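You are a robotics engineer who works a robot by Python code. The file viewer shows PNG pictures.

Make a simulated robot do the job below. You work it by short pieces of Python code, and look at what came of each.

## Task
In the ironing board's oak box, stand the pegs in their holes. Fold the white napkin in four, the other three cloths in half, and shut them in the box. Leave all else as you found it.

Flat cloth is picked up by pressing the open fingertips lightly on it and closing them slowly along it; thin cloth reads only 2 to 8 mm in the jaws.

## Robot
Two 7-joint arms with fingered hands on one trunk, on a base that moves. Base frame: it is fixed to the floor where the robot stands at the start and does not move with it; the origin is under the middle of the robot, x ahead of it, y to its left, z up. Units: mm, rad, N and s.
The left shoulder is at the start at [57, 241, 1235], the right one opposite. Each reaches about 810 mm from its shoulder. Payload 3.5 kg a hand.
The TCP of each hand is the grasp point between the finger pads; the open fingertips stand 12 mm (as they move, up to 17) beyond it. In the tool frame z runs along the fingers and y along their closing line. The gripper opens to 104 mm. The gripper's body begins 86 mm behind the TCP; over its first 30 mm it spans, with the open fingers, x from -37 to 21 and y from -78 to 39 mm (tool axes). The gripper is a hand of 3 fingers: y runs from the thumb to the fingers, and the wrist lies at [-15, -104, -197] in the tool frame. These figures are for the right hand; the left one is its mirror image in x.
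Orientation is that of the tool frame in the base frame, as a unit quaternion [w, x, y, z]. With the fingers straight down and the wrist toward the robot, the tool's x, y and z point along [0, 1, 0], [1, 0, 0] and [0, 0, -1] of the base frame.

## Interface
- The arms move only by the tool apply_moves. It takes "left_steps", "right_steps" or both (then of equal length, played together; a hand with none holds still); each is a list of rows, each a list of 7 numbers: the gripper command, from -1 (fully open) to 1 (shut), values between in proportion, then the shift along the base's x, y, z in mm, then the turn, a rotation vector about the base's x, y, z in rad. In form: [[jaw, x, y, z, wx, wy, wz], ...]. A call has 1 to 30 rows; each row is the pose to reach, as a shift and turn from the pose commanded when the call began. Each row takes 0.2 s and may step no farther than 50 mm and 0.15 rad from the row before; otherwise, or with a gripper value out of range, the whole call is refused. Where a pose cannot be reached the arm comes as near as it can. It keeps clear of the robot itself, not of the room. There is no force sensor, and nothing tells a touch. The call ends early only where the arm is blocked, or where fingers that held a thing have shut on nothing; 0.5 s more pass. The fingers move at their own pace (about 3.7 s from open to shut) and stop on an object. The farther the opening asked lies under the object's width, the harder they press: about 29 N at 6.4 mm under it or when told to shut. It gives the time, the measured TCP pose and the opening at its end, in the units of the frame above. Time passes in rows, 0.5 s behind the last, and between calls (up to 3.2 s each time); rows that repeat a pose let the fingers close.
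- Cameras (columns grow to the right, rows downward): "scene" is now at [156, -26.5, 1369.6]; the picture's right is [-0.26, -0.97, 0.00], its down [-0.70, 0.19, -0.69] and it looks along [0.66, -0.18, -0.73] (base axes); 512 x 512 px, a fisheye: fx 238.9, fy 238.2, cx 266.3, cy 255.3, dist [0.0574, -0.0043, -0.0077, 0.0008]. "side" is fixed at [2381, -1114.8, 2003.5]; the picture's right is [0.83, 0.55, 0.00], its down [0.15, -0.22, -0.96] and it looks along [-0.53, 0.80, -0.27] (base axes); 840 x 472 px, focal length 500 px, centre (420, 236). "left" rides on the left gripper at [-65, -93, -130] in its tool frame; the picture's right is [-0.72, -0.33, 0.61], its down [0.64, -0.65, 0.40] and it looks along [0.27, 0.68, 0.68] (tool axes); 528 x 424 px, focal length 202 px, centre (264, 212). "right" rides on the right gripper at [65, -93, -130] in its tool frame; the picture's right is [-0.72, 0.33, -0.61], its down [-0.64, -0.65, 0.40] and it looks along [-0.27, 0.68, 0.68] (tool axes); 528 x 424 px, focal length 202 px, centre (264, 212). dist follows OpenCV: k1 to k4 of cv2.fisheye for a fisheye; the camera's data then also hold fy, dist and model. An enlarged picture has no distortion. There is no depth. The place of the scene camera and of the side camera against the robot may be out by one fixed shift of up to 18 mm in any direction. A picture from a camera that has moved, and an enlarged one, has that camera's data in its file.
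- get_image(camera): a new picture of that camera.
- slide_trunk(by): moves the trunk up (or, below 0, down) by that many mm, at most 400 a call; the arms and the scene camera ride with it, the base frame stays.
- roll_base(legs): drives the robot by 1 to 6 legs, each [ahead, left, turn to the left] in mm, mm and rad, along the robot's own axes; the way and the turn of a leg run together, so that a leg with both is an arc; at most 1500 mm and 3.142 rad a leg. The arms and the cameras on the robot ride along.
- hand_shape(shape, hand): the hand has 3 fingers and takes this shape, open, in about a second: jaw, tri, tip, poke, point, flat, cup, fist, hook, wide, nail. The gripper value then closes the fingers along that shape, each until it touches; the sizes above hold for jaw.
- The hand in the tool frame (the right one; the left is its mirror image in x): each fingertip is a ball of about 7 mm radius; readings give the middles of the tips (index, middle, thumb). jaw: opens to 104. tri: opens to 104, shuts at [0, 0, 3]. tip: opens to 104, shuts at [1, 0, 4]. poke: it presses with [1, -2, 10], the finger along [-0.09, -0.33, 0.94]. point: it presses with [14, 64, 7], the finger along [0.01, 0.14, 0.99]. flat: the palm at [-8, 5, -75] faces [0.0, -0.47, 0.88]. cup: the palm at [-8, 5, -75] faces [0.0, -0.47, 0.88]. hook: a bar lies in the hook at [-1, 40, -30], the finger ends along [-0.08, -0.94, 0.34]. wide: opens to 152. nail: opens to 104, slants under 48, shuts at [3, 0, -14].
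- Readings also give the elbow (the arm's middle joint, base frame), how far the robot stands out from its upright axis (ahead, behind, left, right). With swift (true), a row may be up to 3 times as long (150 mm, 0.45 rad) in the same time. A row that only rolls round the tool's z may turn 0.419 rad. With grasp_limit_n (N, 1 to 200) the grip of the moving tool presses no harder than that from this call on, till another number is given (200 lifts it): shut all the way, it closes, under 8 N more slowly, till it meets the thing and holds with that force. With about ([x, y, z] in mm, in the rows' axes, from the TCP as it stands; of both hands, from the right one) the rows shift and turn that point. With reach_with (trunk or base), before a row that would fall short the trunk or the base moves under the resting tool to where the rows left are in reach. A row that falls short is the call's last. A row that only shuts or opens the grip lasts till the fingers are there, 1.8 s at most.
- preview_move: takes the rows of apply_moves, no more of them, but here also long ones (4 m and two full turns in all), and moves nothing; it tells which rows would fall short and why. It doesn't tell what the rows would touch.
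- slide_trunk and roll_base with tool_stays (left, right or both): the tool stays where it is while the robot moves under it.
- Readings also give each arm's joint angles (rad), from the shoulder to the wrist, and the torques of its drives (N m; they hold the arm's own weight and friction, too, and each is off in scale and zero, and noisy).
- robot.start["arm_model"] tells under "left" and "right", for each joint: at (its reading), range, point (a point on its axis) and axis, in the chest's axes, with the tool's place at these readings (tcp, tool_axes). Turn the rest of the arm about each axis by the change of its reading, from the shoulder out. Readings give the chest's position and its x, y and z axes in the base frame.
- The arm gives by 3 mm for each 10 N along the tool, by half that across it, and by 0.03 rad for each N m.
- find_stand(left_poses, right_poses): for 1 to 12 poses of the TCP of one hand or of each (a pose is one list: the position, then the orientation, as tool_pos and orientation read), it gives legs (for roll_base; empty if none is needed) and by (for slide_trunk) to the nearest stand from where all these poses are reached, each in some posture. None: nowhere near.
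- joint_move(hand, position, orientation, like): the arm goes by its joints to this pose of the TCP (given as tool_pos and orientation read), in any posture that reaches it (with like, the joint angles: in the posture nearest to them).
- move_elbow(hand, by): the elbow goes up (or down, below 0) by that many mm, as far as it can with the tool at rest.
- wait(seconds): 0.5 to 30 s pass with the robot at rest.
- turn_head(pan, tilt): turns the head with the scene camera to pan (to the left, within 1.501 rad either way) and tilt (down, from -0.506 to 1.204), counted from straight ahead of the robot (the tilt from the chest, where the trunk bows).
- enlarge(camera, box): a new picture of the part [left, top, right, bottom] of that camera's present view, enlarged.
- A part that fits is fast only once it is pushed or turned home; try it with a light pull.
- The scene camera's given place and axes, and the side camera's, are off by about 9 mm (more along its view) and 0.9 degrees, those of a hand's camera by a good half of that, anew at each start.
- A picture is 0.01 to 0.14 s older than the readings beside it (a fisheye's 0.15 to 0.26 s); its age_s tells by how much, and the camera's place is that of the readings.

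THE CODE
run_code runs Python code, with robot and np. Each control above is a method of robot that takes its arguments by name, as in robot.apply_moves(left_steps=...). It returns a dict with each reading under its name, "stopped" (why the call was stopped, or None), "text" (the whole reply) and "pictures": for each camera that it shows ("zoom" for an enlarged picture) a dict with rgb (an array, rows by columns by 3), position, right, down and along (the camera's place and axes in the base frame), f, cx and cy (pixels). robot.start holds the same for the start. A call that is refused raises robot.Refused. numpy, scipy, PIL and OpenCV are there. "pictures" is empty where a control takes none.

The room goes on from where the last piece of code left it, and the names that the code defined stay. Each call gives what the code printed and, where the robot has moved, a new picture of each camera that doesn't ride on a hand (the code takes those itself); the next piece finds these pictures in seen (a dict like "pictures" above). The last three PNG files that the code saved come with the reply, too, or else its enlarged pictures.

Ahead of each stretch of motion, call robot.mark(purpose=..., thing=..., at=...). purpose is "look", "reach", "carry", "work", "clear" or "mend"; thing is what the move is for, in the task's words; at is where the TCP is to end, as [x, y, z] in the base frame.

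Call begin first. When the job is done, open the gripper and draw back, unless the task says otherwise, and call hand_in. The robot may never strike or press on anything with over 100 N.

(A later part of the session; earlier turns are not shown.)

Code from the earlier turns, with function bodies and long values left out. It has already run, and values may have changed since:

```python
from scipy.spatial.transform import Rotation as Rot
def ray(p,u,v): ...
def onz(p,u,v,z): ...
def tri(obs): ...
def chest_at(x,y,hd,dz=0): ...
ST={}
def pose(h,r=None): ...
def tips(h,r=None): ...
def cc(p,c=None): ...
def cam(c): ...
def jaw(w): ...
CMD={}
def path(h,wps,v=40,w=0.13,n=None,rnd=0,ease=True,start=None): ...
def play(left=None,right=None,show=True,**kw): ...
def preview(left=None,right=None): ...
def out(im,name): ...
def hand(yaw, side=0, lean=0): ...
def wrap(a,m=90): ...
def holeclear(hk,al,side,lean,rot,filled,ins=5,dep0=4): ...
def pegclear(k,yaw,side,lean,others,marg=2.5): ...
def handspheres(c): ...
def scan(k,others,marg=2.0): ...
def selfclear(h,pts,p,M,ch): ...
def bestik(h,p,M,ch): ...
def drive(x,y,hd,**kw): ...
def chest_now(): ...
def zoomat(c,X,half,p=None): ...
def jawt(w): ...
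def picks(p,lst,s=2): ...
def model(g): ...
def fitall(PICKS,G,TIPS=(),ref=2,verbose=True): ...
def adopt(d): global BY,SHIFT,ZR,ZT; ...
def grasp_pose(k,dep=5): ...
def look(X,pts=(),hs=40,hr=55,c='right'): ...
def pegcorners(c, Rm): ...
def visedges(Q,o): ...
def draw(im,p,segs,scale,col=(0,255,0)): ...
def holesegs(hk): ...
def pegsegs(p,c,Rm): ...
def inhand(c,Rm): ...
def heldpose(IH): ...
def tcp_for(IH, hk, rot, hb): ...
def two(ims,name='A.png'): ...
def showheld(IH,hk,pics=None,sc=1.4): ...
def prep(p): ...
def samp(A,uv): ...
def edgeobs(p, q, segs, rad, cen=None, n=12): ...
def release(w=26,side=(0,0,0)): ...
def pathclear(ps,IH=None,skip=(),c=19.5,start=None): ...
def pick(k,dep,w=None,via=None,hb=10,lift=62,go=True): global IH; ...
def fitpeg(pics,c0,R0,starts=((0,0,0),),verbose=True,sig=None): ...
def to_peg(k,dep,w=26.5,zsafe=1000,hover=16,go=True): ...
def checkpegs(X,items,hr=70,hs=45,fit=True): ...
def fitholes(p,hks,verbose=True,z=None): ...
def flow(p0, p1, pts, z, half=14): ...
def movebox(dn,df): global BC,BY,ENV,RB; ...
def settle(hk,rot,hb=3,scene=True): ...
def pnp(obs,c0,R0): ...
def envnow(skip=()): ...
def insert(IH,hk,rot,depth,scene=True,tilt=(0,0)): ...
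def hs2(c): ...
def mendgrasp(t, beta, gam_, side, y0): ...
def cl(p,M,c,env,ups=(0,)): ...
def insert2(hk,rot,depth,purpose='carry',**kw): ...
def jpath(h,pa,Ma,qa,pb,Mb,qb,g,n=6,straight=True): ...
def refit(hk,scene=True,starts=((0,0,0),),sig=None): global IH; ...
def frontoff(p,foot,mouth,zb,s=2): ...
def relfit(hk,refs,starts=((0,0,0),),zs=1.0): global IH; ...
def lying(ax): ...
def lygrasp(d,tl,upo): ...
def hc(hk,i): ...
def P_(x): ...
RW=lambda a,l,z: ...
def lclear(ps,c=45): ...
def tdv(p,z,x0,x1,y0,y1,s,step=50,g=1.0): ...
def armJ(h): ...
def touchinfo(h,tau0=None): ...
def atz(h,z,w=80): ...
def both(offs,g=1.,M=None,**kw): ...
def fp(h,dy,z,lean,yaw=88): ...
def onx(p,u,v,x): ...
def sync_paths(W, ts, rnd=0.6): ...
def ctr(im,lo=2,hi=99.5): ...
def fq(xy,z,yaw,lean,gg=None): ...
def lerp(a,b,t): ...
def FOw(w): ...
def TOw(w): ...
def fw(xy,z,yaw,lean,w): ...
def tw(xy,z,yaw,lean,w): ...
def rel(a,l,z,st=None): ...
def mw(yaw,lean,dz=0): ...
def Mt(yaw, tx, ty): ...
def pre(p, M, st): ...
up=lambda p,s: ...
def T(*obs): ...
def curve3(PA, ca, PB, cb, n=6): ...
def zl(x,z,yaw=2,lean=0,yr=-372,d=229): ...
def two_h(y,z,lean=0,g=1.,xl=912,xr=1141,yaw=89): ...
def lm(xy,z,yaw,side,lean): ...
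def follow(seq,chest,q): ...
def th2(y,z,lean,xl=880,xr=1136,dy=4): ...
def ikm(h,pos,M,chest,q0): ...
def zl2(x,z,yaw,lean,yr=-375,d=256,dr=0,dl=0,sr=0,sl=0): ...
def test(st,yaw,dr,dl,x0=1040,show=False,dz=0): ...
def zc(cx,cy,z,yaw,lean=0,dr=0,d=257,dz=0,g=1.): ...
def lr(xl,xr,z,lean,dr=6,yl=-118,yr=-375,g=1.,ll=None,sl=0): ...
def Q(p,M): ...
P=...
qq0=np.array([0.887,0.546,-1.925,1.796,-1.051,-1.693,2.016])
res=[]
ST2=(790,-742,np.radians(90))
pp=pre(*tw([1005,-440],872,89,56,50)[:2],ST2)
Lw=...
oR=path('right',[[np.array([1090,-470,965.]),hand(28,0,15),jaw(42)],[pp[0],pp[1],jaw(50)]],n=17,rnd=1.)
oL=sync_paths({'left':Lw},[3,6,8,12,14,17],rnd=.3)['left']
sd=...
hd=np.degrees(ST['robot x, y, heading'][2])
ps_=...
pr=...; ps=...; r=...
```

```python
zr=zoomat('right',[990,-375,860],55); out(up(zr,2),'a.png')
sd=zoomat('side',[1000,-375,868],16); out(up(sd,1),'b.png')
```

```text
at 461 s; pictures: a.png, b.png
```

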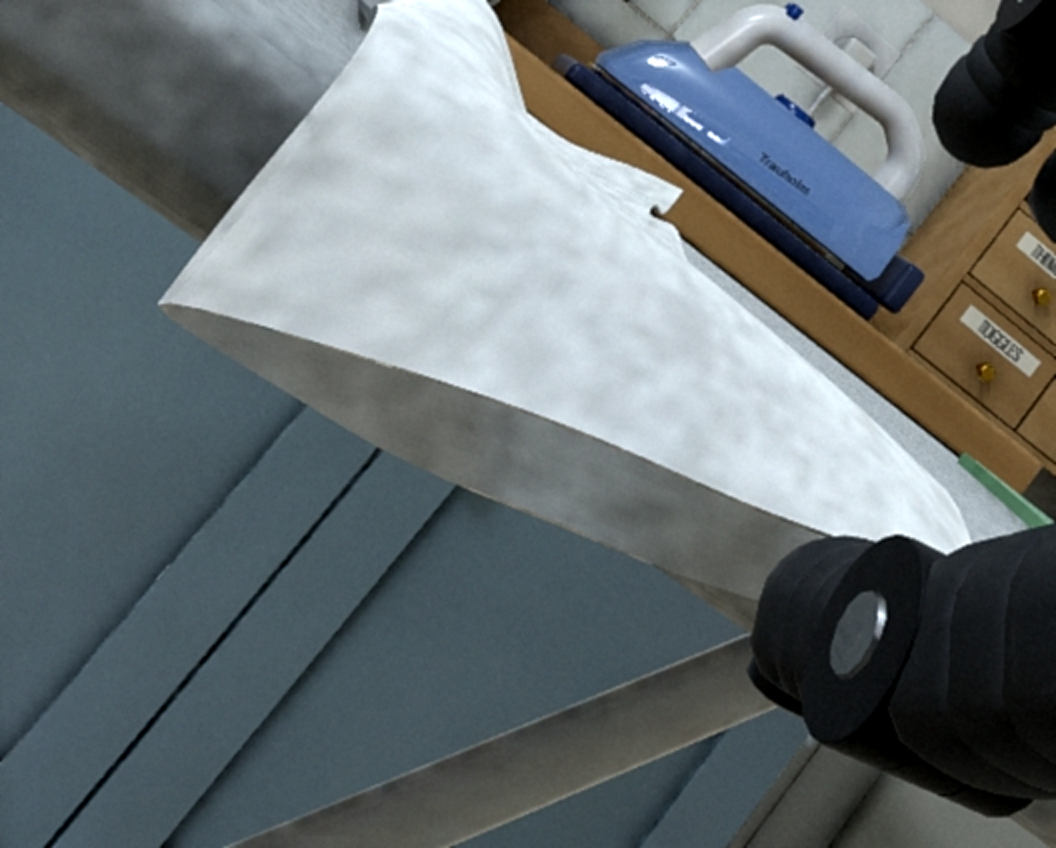

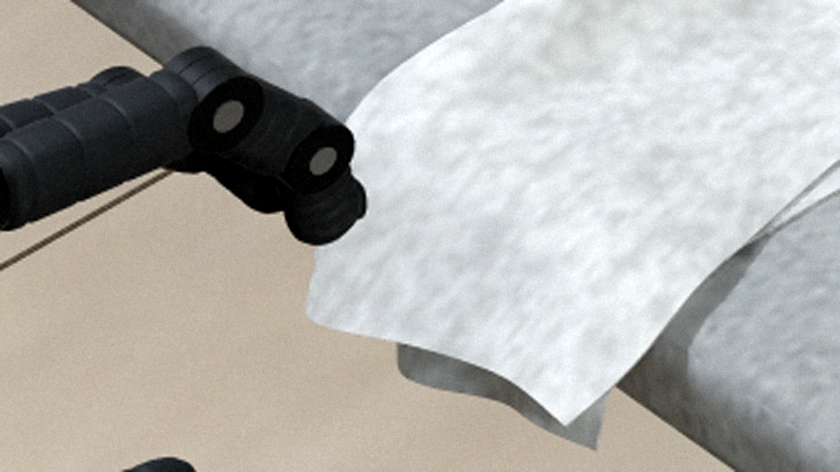

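```python
def ony(p,u,v,y):
    o,d=ray(p,u,v); return o+d*(y-o[1])/d[1]
print('fold end',tri([(cc(zr),80,151),(cc(ps),144.5,355)]))
bot=np.array([(165,307),(230,357),(310,408),(385,452),(460,487),(560,528),(650,562),(745,597)])/2
for u,v in bot: print('bot',[ony(cc(zr),u,v,y).round(0) for y in(-360,-372)])
print(curve3(cc(zr),bot[3:],cc(sd),[(398,345),(398,370),(420,386),(480,397),(520,412),(560,433),(596,450)]))
top=np.array([(165,303),(280,335),(400,370),(520,412),(650,465),(780,520)])/2
print(curve3(cc(zr),top,cc(ps),np.array([(289,710),(320,730),(360,738),(450,736),(540,733)])/2))
for u,v in [(0,103),(100,172),(200,240),(665,572),(745,630)]: print('board bottom',[ony(cc(zr),u/2,v/2,y).round(0) for y in(-350,-360)])
print(cc(zr)['position'])
```

```text
fold end (array([ 946.35, -367.67,  845.53]), array([0.21, 0.21]))
bot [array([ 948., -360.,  844.]), array([ 947., -372.,  846.])]
bot [array([ 958., -360.,  843.]), array([ 957., -372.,  846.])]
bot [array([ 970., -360.,  843.]), array([ 968., -372.,  846.])]
bot [array([ 981., -360.,  844.]), array([ 979., -372.,  847.])]
bot [array([ 992., -360.,  846.]), array([ 989., -372.,  849.])]
bot [array([1007., -360.,  849.]), array([1003., -372.,  851.])]
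bot [array([1020., -360.,  852.]), array([1016., -372.,  854.])]
bot [array([1035., -360.,  855.]), array([1030., -372.,  858.])]
[[ 979.2 -369.9  846.5    0. ]
 [ 988.4 -374.8  849.2    0. ]
 [1001.6 -376.2  852.2    0. ]
 [1015.  -373.8  854.6    0. ]
 [1028.8 -373.9  857.9    0. ]]
[[ 947.  -368.5  846.     0. ]
 [ 959.  -377.   852.3    0. ]
 [ 972.2 -379.   857.2    0.2]
 [ 987.3 -378.6  861.3    0.1]
 [1005.2 -377.6  865.     0.2]
 [1025.  -376.3  868.9    0.1]]
board bottom [array([ 916., -350.,  850.]), array([ 917., -360.,  852.])]
board bottom [array([ 931., -350.,  850.]), array([ 931., -360.,  852.])]
board bottom [array([ 946., -350.,  851.]), array([ 946., -360.,  853.])]
board bottom [array([1027., -350.,  850.]), array([1023., -360.,  852.])]
board bottom [array([1043., -350.,  850.]), array([1038., -360.,  852.])]
[ 936.92 -577.39  895.62]
at 461 s; pictures: none, as the robot has not moved
```

```python
M60=hand(89,0,60)
W=[tw([1008,-408],838,89,59,62),tw([1008,-363],838,89,60,64),tw([1008,-367],846,89,60,58),tw([1008,-373],858,89,60,44),tw([1008,-373],873,89,60,22)]
o=sync_paths({'right':W},[3,6,8,11,15],rnd=.25)
r=preview(**o)
if 'every row' in r['text']:
    robot.mark(purpose='reach',thing='white napkin',at=[1008.,-366.,890.])
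    r=play(**o); print(tips('right'))
    zr=zoomat('right',pose('right')[0],60); out(up(zr,2),'a.png')
```

```text
every row is in reach
right fingertips at the last pose, as now bent (base frame): [[1001.0, -348.0, 915.0], [1019.0, -348.0, 916.0], [1009.0, -380.0, 861.0]]
t 465.4 right [1008.9 -366.   890.6] err [ 0.78  0.16 -0.04] [-0.1  0.2 -0.1] w 20.7 q [0.03, 0.906, -1.143, 2.07, -1.541, -1.285, 2.002] elb [1249.0, -689.0, 1025.0] chest [787.4, -701.5, 1234.4]
[[1003.66 -354.14  902.53]
 [1020.58 -353.78  904.04]
 [1008.93 -372.02  875.83]]
at 466 s; pictures: scene, side, a.png
```

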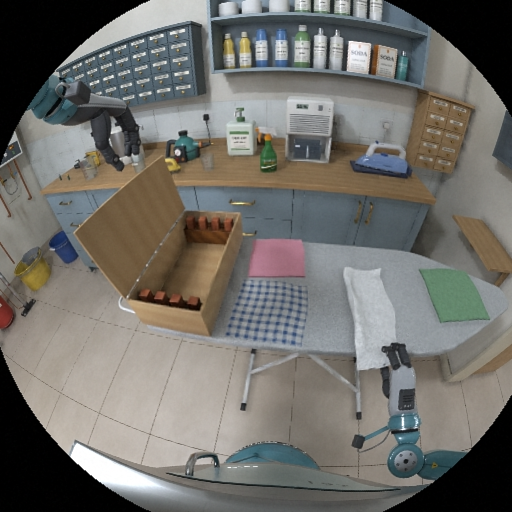

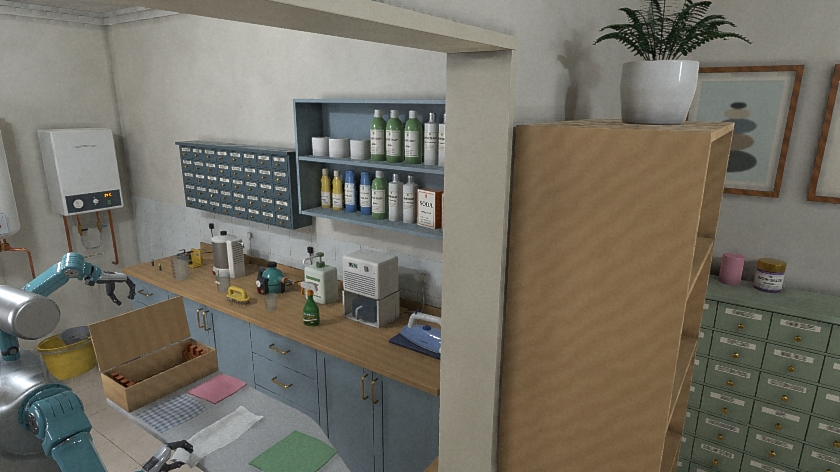

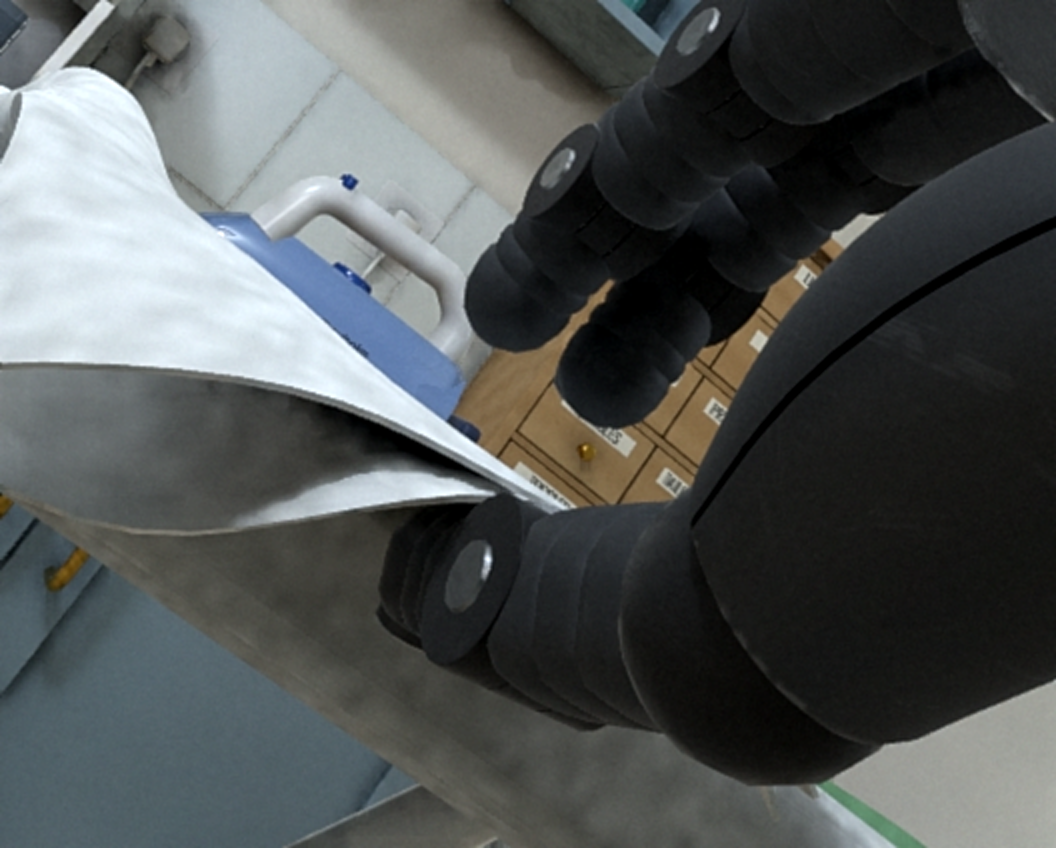

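```python
robot.mark(purpose='work',thing='white napkin',at=[1006.,-135.,938.])
o=sync_paths({'right':[[np.array([1008,-364,890.]),M60,jaw(8)],[np.array([1008,-364,890.]),M60,1.]]},[2,4],rnd=0)
r=play(**o,grasp_limit_n=15)
def H(y,z,lean,x=1008,g=1.,yaw=89,side=0): return [np.array([x,y,z],float),hand(yaw,side,lean),g]
if r['right_grip_width']>1.5:
    W=[H(-350,930,42),H(-310,975,16),H(-250,995,-8),H(-185,978,-22,1007),H(-135,938,-27,1006)]
    o=sync_paths({'right':W},[3.5,7.5,11,14,17],rnd=.8)
    r=preview(**o)
    if 'every row' in r['text']: r=play(**o)
ps=zoomat('scene',[1000,-200,900],50); out(up(ps,2),'c.png')
sd=zoomat('side',[1005,-200,910],36); out(up(sd,1),'b.png')
pr=cam('right'); out(up(pr,2),'a.png')
```

```text
t 467.6 right [1008.6 -364.   889.7] err [ 0.6  0.  -0.3] [-0.1  0.2 -0.1] w 3.5 q [0.035, 0.902, -1.141, 2.063, -1.539, -1.281, 2.004] elb [1248.0, -688.0, 1024.0] chest [787.4, -701.6, 1234.4]
right hand would fall short: row 6, 7, 8 (row 6: joint 4 at its end (1 is at the shoulder); short by 14.0 mm and 0.105 rad; another posture of the arm reaches the last pose; with reach_with the robot looks for a place from which the rows are in reach)
right fingertips at the last pose, as now bent (base frame): [[1000.0, -131.0, 931.0], [1018.0, -130.0, 932.0], [1006.0, -143.0, 939.0]]
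at 468 s; pictures: scene, side, c.png, b.png, a.png
```

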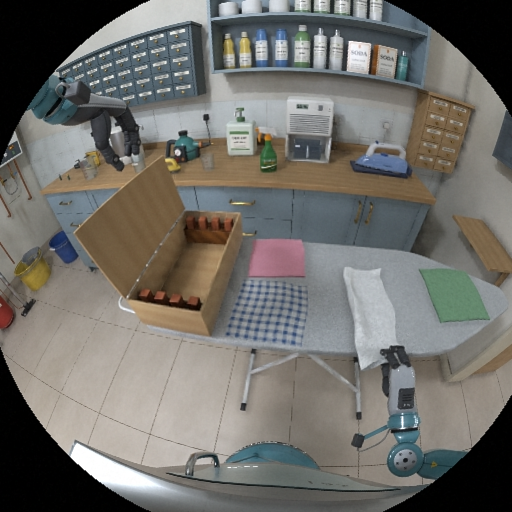

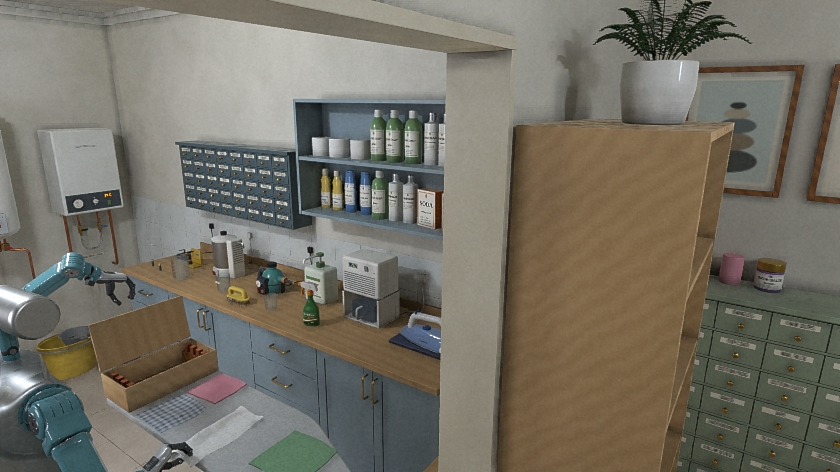

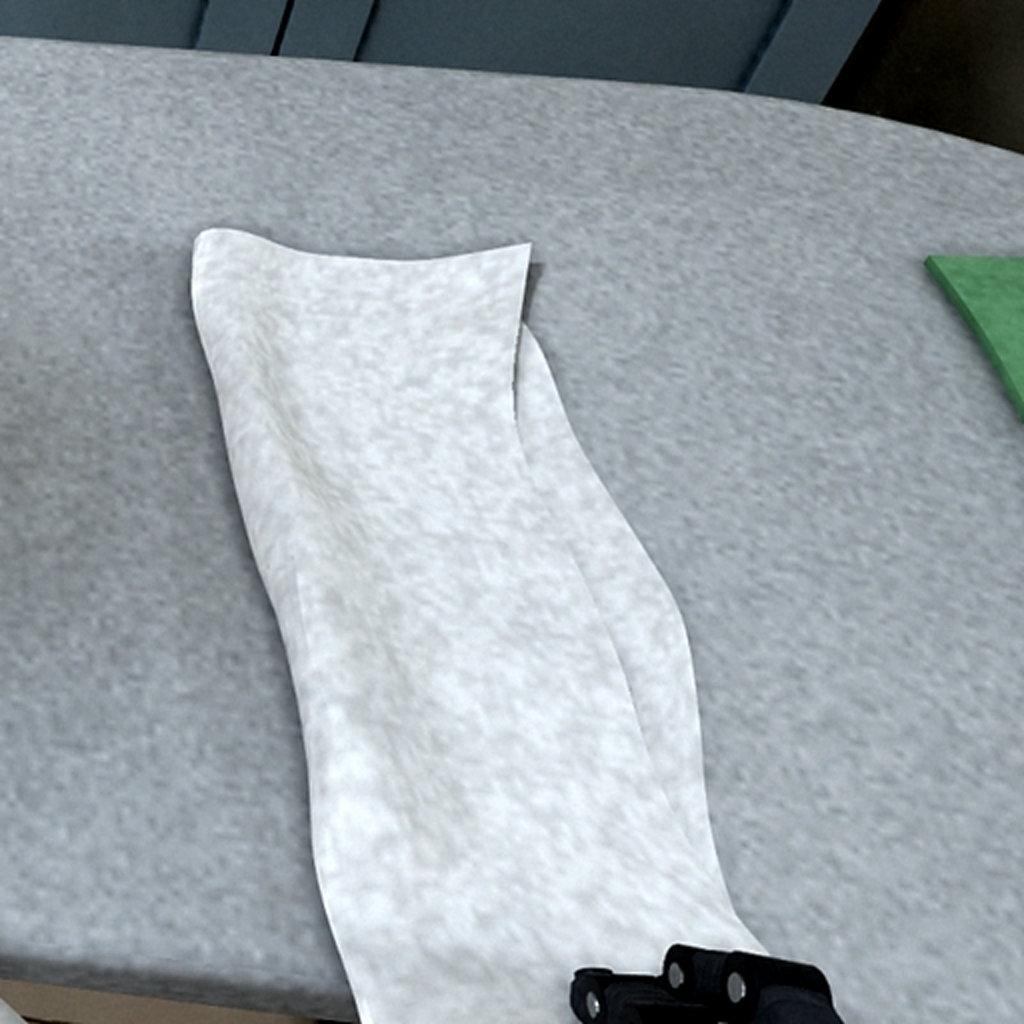

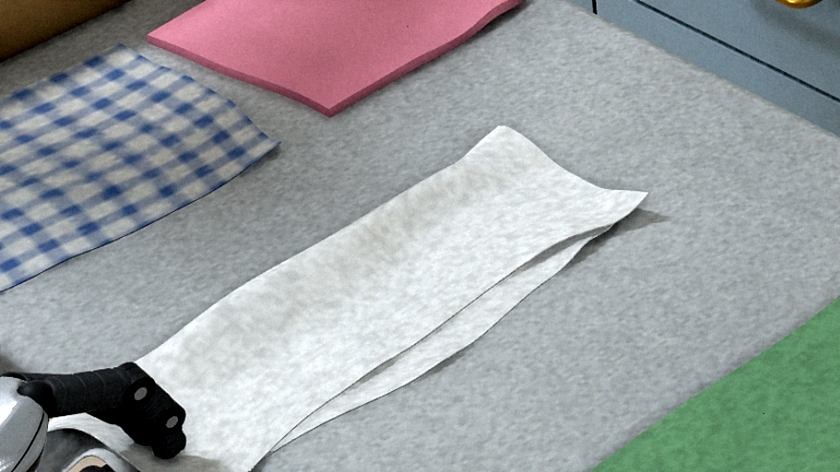

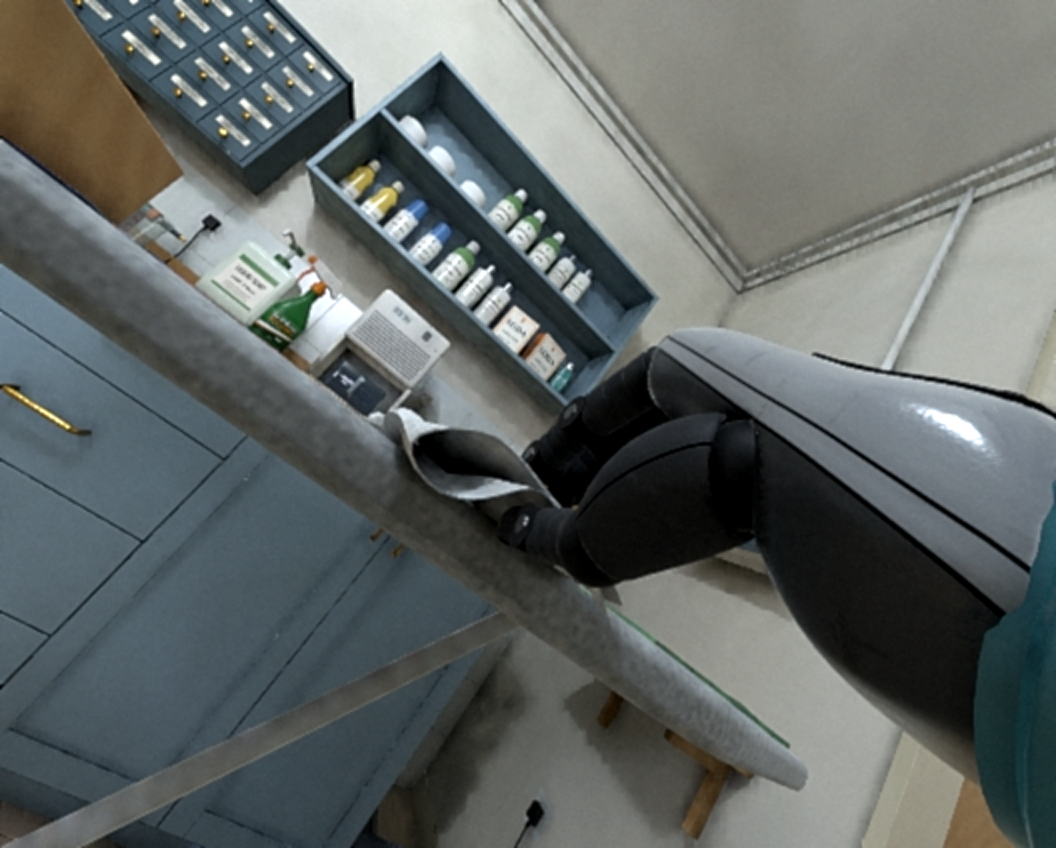

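```python
for leans in ([50,34,12,-12,-26],[53,42,22,-6,-24],[55,47,30,0,-22]):
    W=[H(-348,928,leans[0]),H(-305,972,leans[1]),H(-250,992,leans[2]),H(-185,978,leans[3],1007),H(-135,938,leans[4],1006)]
    o=sync_paths({'right':W},[3,6.5,10.5,15,19],rnd=.8)
    r=preview(**o)
    if 'every row' in r['text']: break
if 'every row' in r['text']:
    r=play(**o)
    ps=zoomat('scene',[1000,-200,900],50); out(up(ps,2),'c.png')
    sd=zoomat('side',[1005,-200,910],36); out(up(sd,1),'b.png')
    pr=cam('right'); out(up(pr,2),'a.png')
```

```text
every row is in reach
right fingertips at the last pose, as now bent (base frame): [[1000.0, -131.0, 931.0], [1018.0, -130.0, 932.0], [1006.0, -143.0, 939.0]]
t 472.0 right [1006.  -134.9  937.5] err [ 0.   0.1 -0.5] [-0.4 -0.   0.3] w 3.5 q [1.276, 0.323, -0.887, 0.902, 0.859, -1.552, 0.394] elb [1105.0, -407.0, 1135.0] chest [787.4, -701.6, 1234.8]
at 472 s; pictures: scene, side, c.png, b.png, a.png
```

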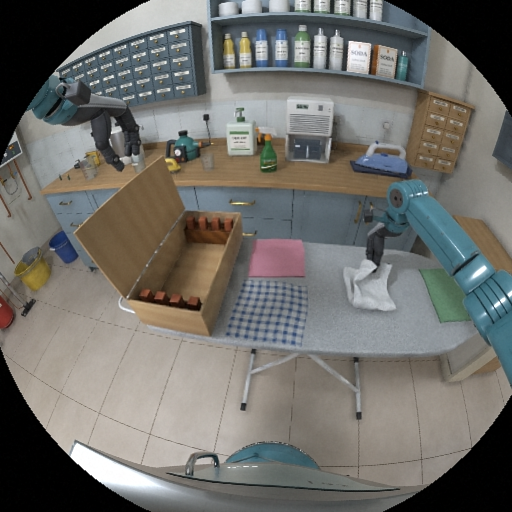

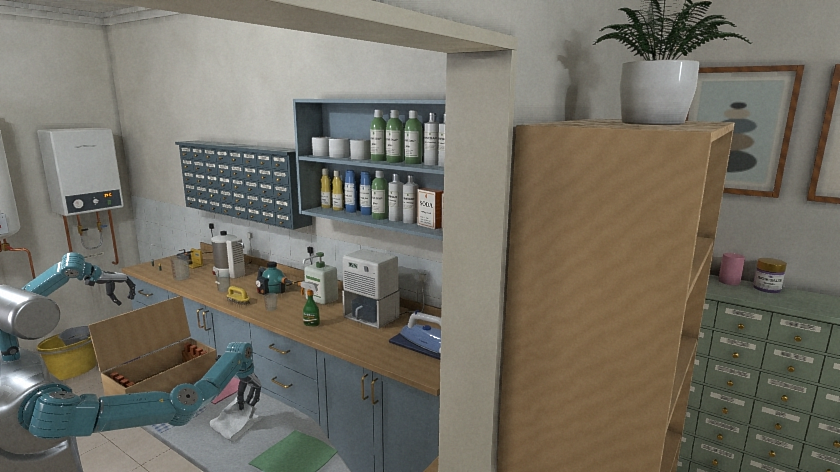

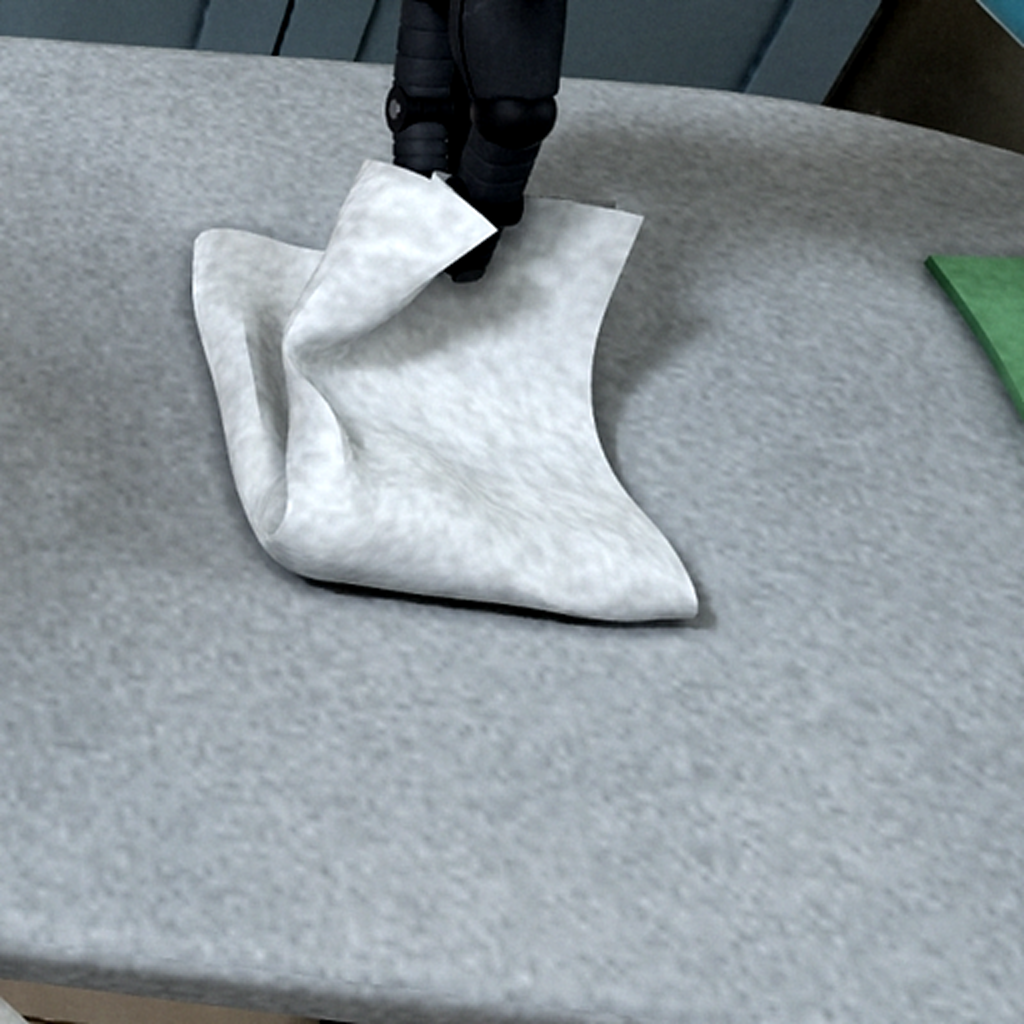

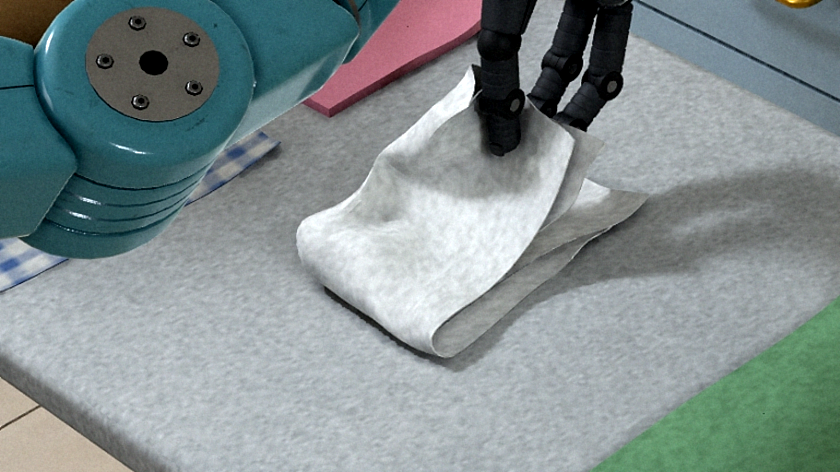

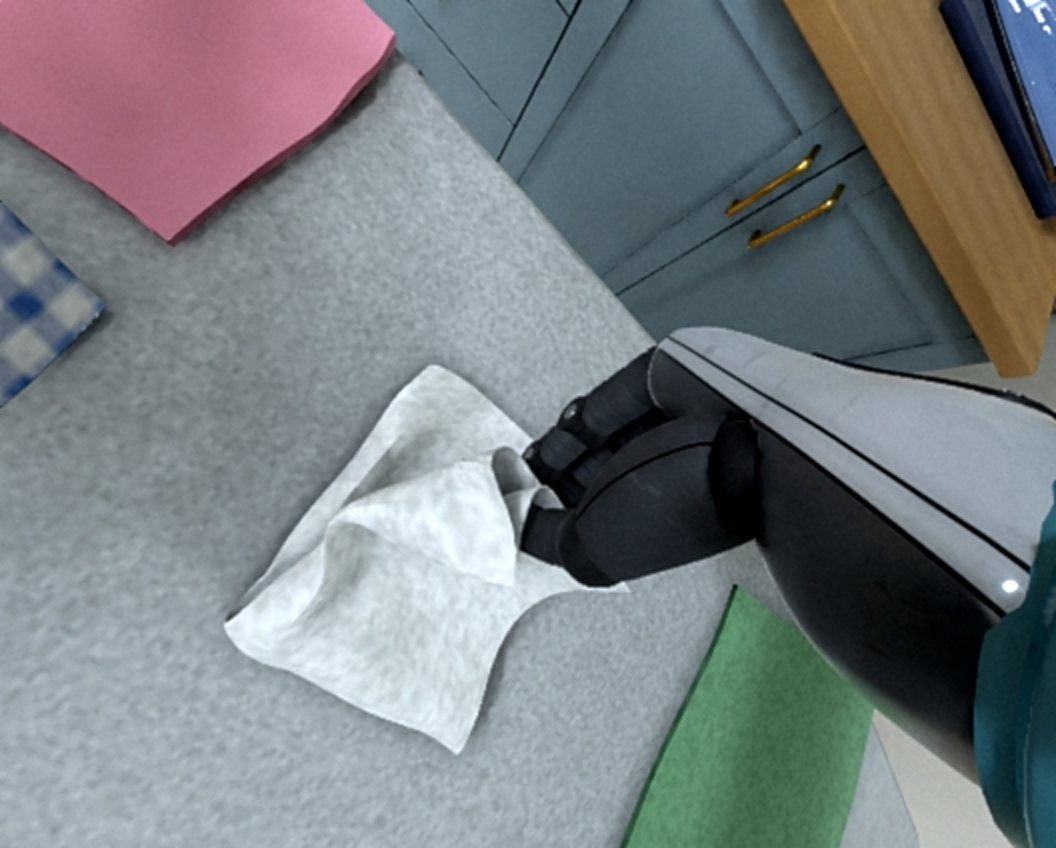

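```python
print('ear tip',tri([(cc(ps),248.5,115),(cc(pr),256.5,292),(cc(sd),473,66)]))
print('ear top',tri([(cc(ps),183.5,80),(cc(pr),247,226)]))
print('kink',tri([(cc(ps),143,175),(cc(pr),164,261)]))
print('free corner',tri([(cc(ps),322,107.5),(cc(pr),313,295),(cc(sd),575,140)]))
print('spine R',tri([(cc(ps),348,305),(cc(pr),229,376),(cc(sd),437,345)]))
print('spine L',tri([(cc(ps),133,272),(cc(pr),112,313)]))
print('far L',tri([(cc(ps),102,115),(cc(pr),217,183)]))
print(tips('right'))
zr=zoomat('right',[990,-150,935],55); out(up(zr,2),'a.png')
```

```text
ear tip (array([ 998.96, -161.79,  978.7 ]), array([ 9.28,  1.84, 10.12]))
ear top (array([ 973.09, -132.2 ,  963.85]), array([0.34, 0.34]))
kink (array([ 948.34, -182.15,  929.65]), array([0.36, 0.36]))
free corner (array([1056.91, -138.4 ,  952.67]), array([0.85, 1.35, 0.62]))
spine R (array([1064.75, -238.13,  891.98]), array([0.83, 1.12, 1.19]))
spine L (array([ 942.92, -234.17,  901.72]), array([2.1, 2.1]))
far L (array([ 941.2 , -104.49,  901.58]), array([0.1, 0.1]))
[[1000.06 -130.42  930.62]
 [1018.18 -128.76  931.27]
 [1006.81 -142.02  938.46]]
at 472 s; pictures: a.png
```

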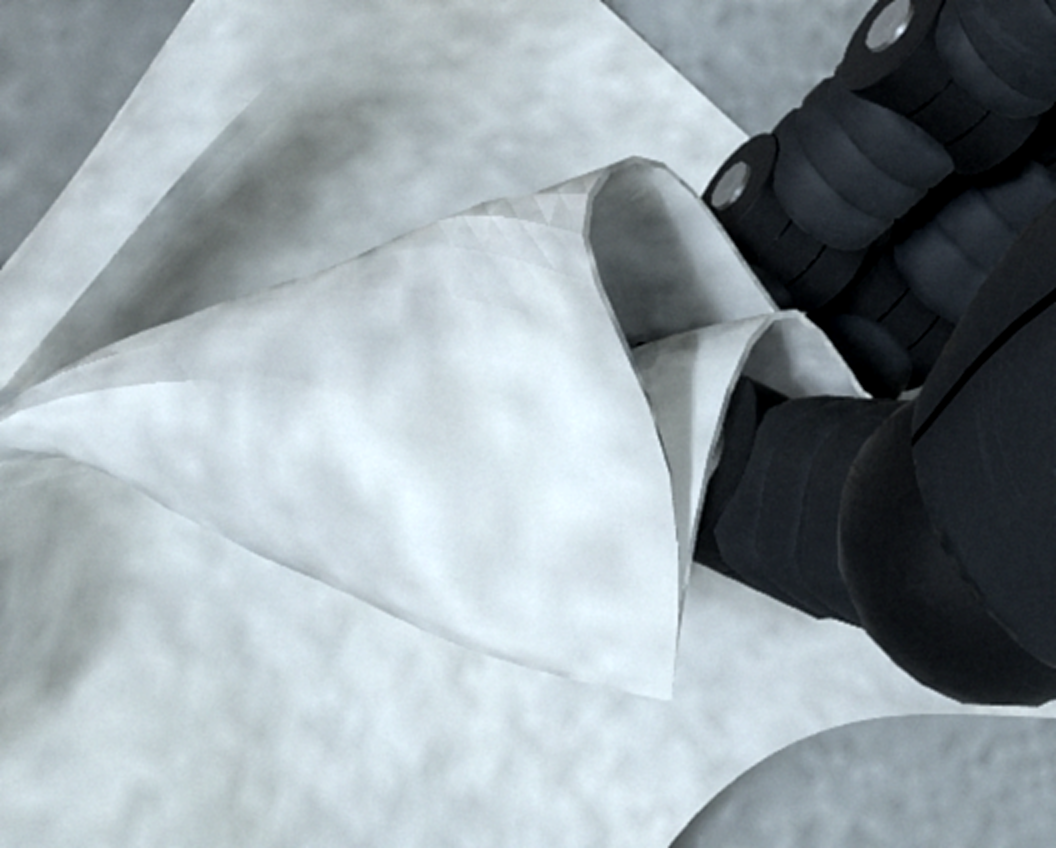

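```python
robot.mark(purpose='work',thing='white napkin',at=[1004.,-112.,908.])
W=[H(-120,920,-28,1005),H(-111,908,-29,1004)]
o=sync_paths({'right':W},[2.5,5],rnd=.5)
r=preview(**o)
if 'every row' in r['text']:
    r=play(**o)
    robot.mark(purpose='clear',thing='white napkin',at=[1006.,-85.,975.])
    W=[H(-109,912,-28,1004,jaw(14)),H(-105,916,-26,1004,jaw(28)),H(-88,928,-18,1004,jaw(34)),H(-88,975,-8,1006,jaw(34))]
    o=sync_paths({'right':W},[3,5,8,12],rnd=.3)
    r=preview(**o)
    if 'every row' in r['text']: r=play(**o)
ps=zoomat('scene',[1000,-180,900],45); out(up(ps,2),'c.png')
sd=zoomat('side',[1005,-180,910],32); out(up(sd,1),'b.png')
pr=cam('right'); out(up(pr,2),'a.png')
```

```text
every row is in reach
right fingertips at the last pose, as now bent (base frame): [[998.0, -107.0, 902.0], [1016.0, -106.0, 901.0], [1004.0, -119.0, 910.0]]
t 473.4 right [1004.7 -112.6  908.8] err [ 0.7 -1.6  0.8] [ 0.3 -0.1  0.2] w 3.5 q [1.431, 0.066, -0.892, 0.237, 0.855, -1.333, 0.129] elb [1028.0, -386.0, 1177.0] chest [787.8, -701.7, 1234.8]
every row is in reach
right fingertips at the last pose, as now bent (base frame): [[1000.0, -84.0, 972.0], [1018.0, -84.0, 972.0], [1006.0, -98.0, 975.0]]
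t 476.4 right [1006.1  -90.2  976.2] err [ 0.1 -2.2  1.2] [ 0.3 -0.1  0.1] w 32.2 q [1.255, 0.424, -0.899, 1.152, 0.75, -1.375, 0.524] elb [1134.0, -418.0, 1132.0] chest [787.4, -701.5, 1234.2]
at 476 s; pictures: scene, side, c.png, b.png, a.png
```

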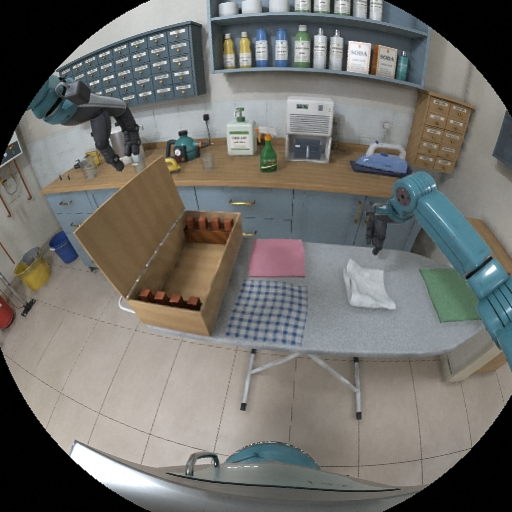

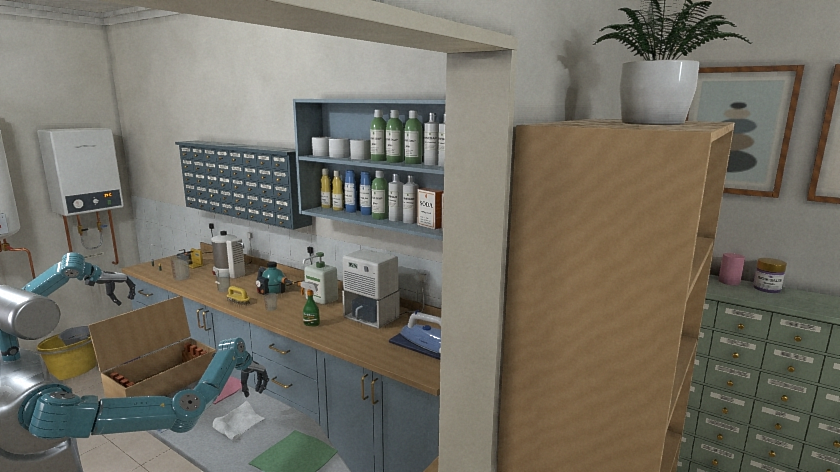

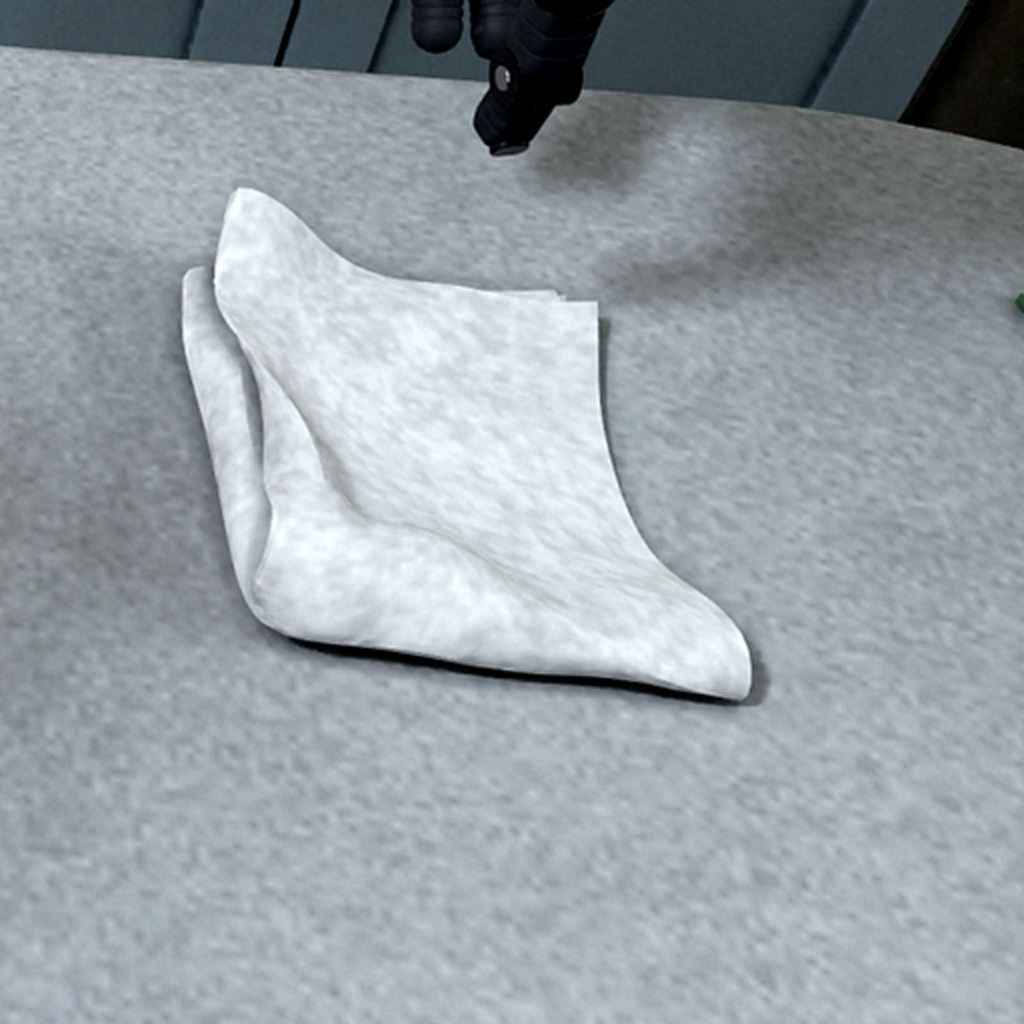

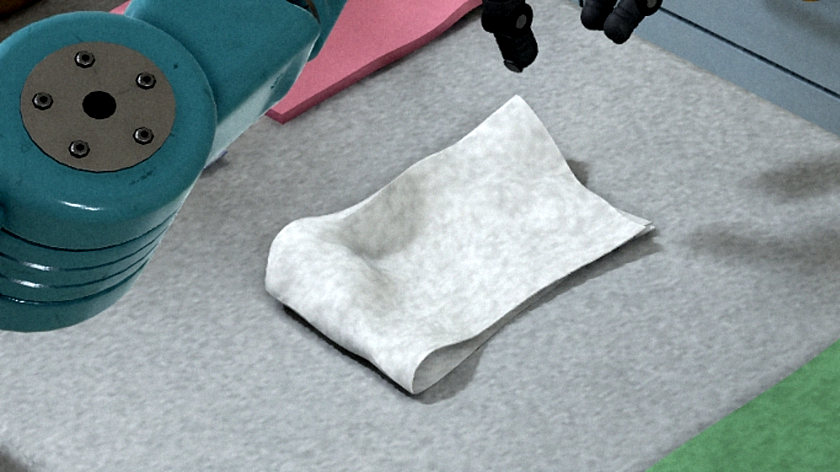

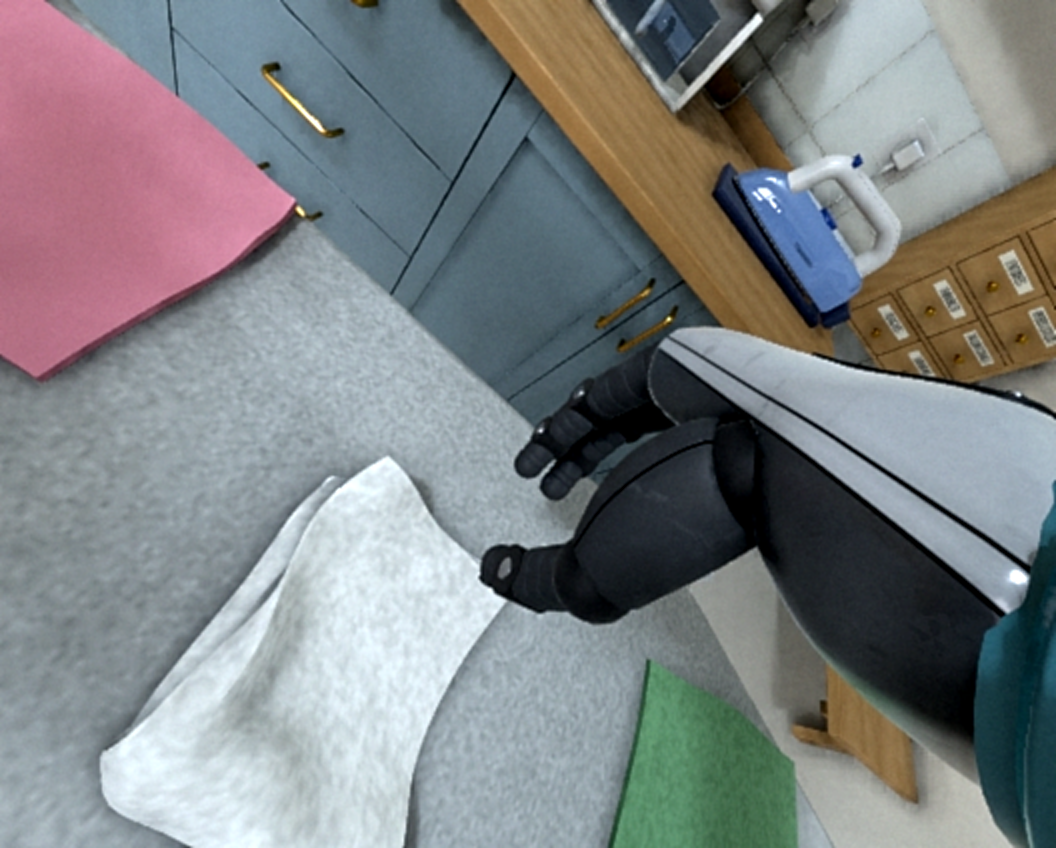

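```python
for u,v in [(270,622),(350,646),(450,662),(550,675),(650,683),(745,698)]: print('spine',onz(cc(ps),u/2,v/2,889).round(0))
print(curve3(cc(ps),np.array([(300,640),(400,653),(520,672),(650,683),(740,698)])/2,cc(sd),[(266,285),(290,308),(330,335),(375,360),(413,393)]))
print('corner far R',tri([(cc(ps),299,151),(cc(sd),648,225)]),'far L',tri([(cc(ps),121,94),(cc(sd),518,96),(cc(pr),194,228.5)]))
print('loop top',tri([(cc(ps),368,313),(cc(sd),430,348)]))
```

```text
spine [ 946. -225.  889.]
spine [ 965. -230.  889.]
spine [ 990. -233.  889.]
spine [1015. -235.  889.]
spine [1040. -235.  889.]
spine [1062. -237.  889.]
[[ 970.6 -194.4  840.2    0. ]
 [ 979.3 -228.8  885.2    0. ]
 [1024.4 -209.1  853.5    0. ]
 [1044.6 -228.3  879.9    0. ]
 [1064.  -233.8  884.1    0. ]]
corner far R (array([1063.81,  -96.59,  889.23]), array([0.69, 0.69])) far L (array([954.45, -83.54, 914.26]), array([0.35, 0.28, 0.57]))
loop top (array([1062.49, -220.22,  896.84]), array([0.25, 0.25]))
at 476 s; pictures: none, as the robot has not moved
```

```python
robot.mark(purpose='reach',thing='white napkin',at=[998.,-223.,894.])
fy=-194; fx=1000
W=[fw([fx+2,-160],960,88,0,42),fw([fx,fy],925,88,5,45),fw([fx,fy],900,88,6,45),fw([fx,fy],892.5,88,6,45)]
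o=sync_paths({'right':W},[3,6,8.5,11],rnd=.4)
r=preview(**o)
if 'every row' in r['text']:
    r=play(**o); touchinfo('right'); print(tips('right'))
    zr=zoomat('right',[998,-220,895],65); out(up(zr,2),'a.png')
    sd=zoomat('side',[1005,-190,905],30); out(up(sd,1),'b.png')
```

```text
every row is in reach
right fingertips at the last pose, as now bent (base frame): [[994.0, -202.0, 893.0], [1011.0, -203.0, 893.0], [998.0, -251.0, 889.0]]
t 478.9 right [ 999.1 -226.   894.6] err [ 0.16 -1.64  1.07] [ 0.2  0.1 -0.2] w 43.2 q [0.756, 0.773, -0.951, 1.984, 0.328, -1.295, 1.042] elb [1223.0, -531.0, 1058.0] chest [787.4, -701.7, 1234.6]
right cmd z 893.5 err 1.07 tips z [893.2 893.8 888. ]
[[ 994.42 -196.37  893.18]
 [1010.98 -197.68  893.77]
 [ 999.1  -254.67  887.97]]
at 479 s; pictures: scene, side, a.png, b.png
```

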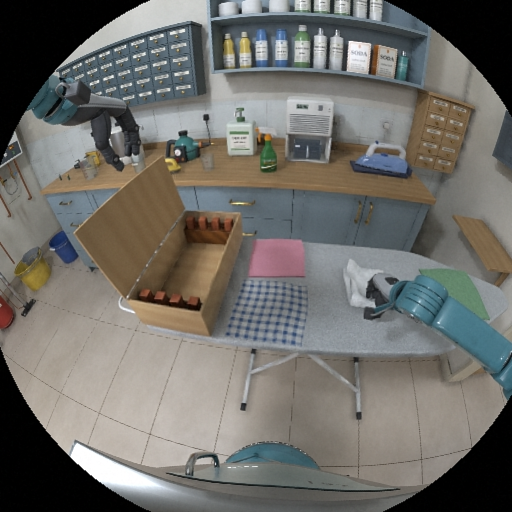

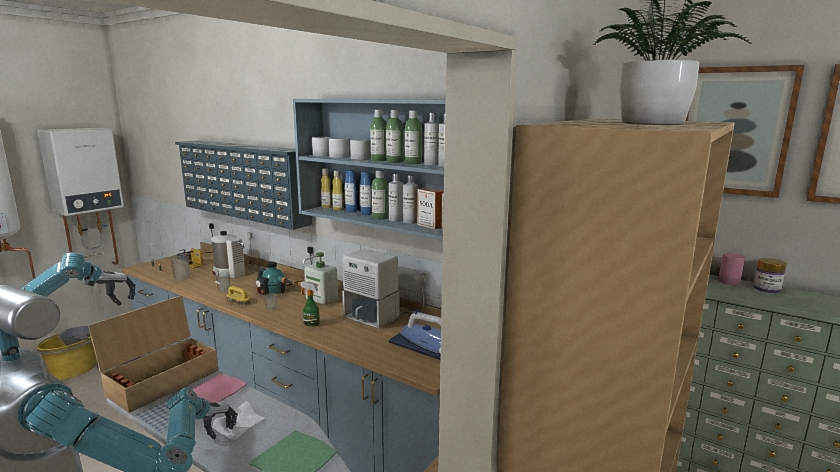

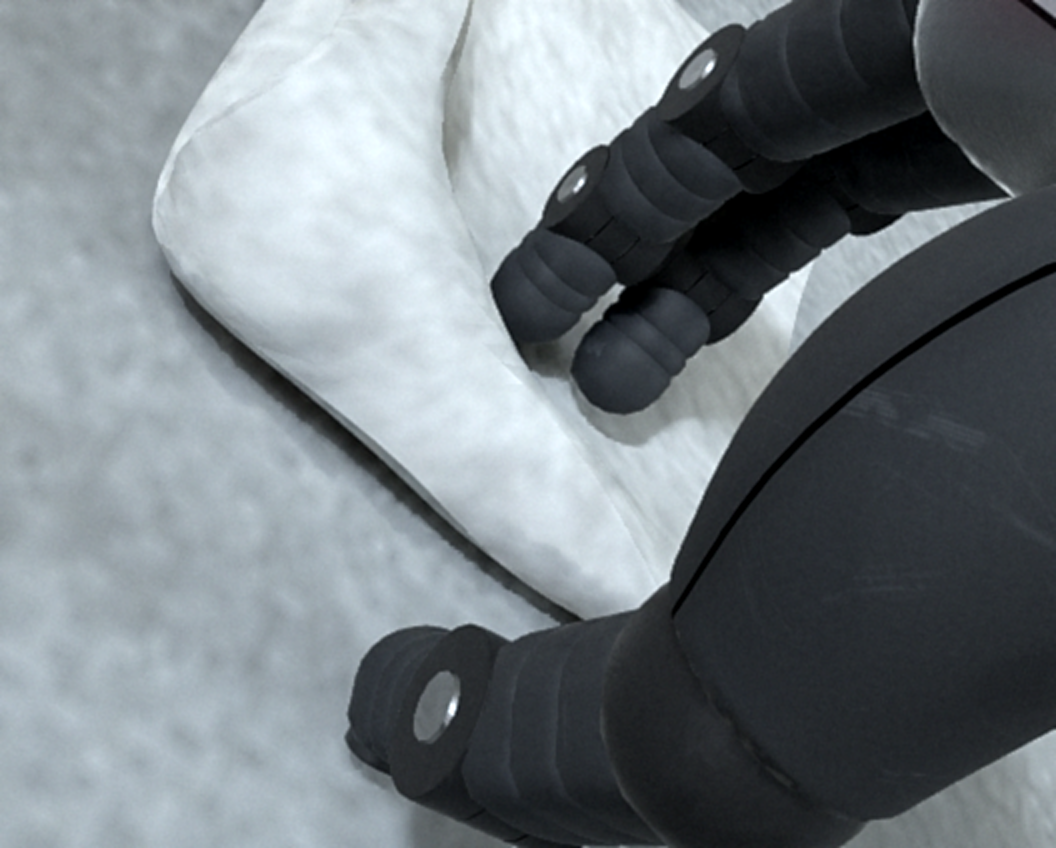

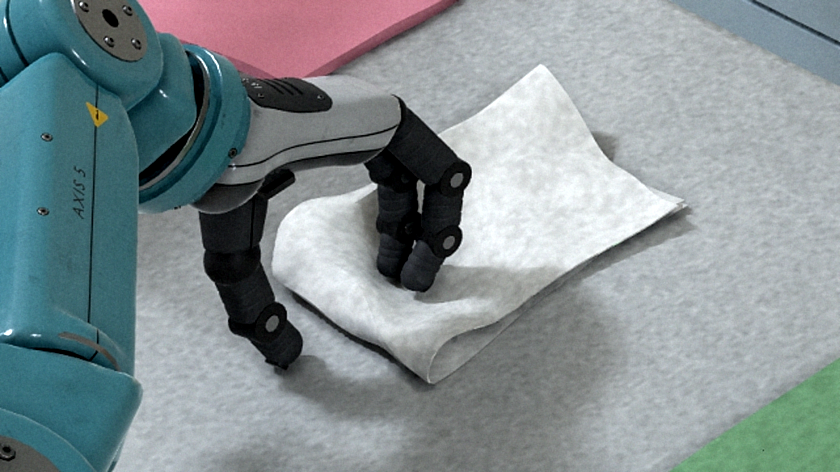

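```python
W=[fw([fx,fy],891.8,88,5.5,40),fw([fx,fy],891.8,88,7,28),fw([fx,fy],892,88,9,16),fw([fx,fy],892.5,88,11,6)]
W.append([W[-1][0]+[0,0,1],W[-1][1],1.])
o=sync_paths({'right':W},[2,5,8,11,13],rnd=0)
r=play(**o,grasp_limit_n=18); touchinfo('right'); print(tips('right'))
zr=zoomat('right',[998,-205,900],65); out(up(zr,2),'a.png')
sd=zoomat('side',[1005,-190,905],30); out(up(sd,1),'b.png')
```

```text
t 482.2 right [1000.1 -206.7  898.5] err [ 0.49 -1.5   2.9 ] [ 0.4 -0.  -0.1] w 7.6 q [0.742, 0.761, -0.948, 1.955, 0.232, -1.227, 1.058] elb [1220.0, -532.0, 1054.0] chest [787.4, -701.9, 1234.6]
right cmd z 895.6 err 2.90 tips z [897.7 898.2 896.4]
[[ 994.94 -197.17  897.72]
 [1010.76 -196.82  898.22]
 [ 997.71 -212.01  896.4 ]]
at 482 s; pictures: scene, side, a.png, b.png
```

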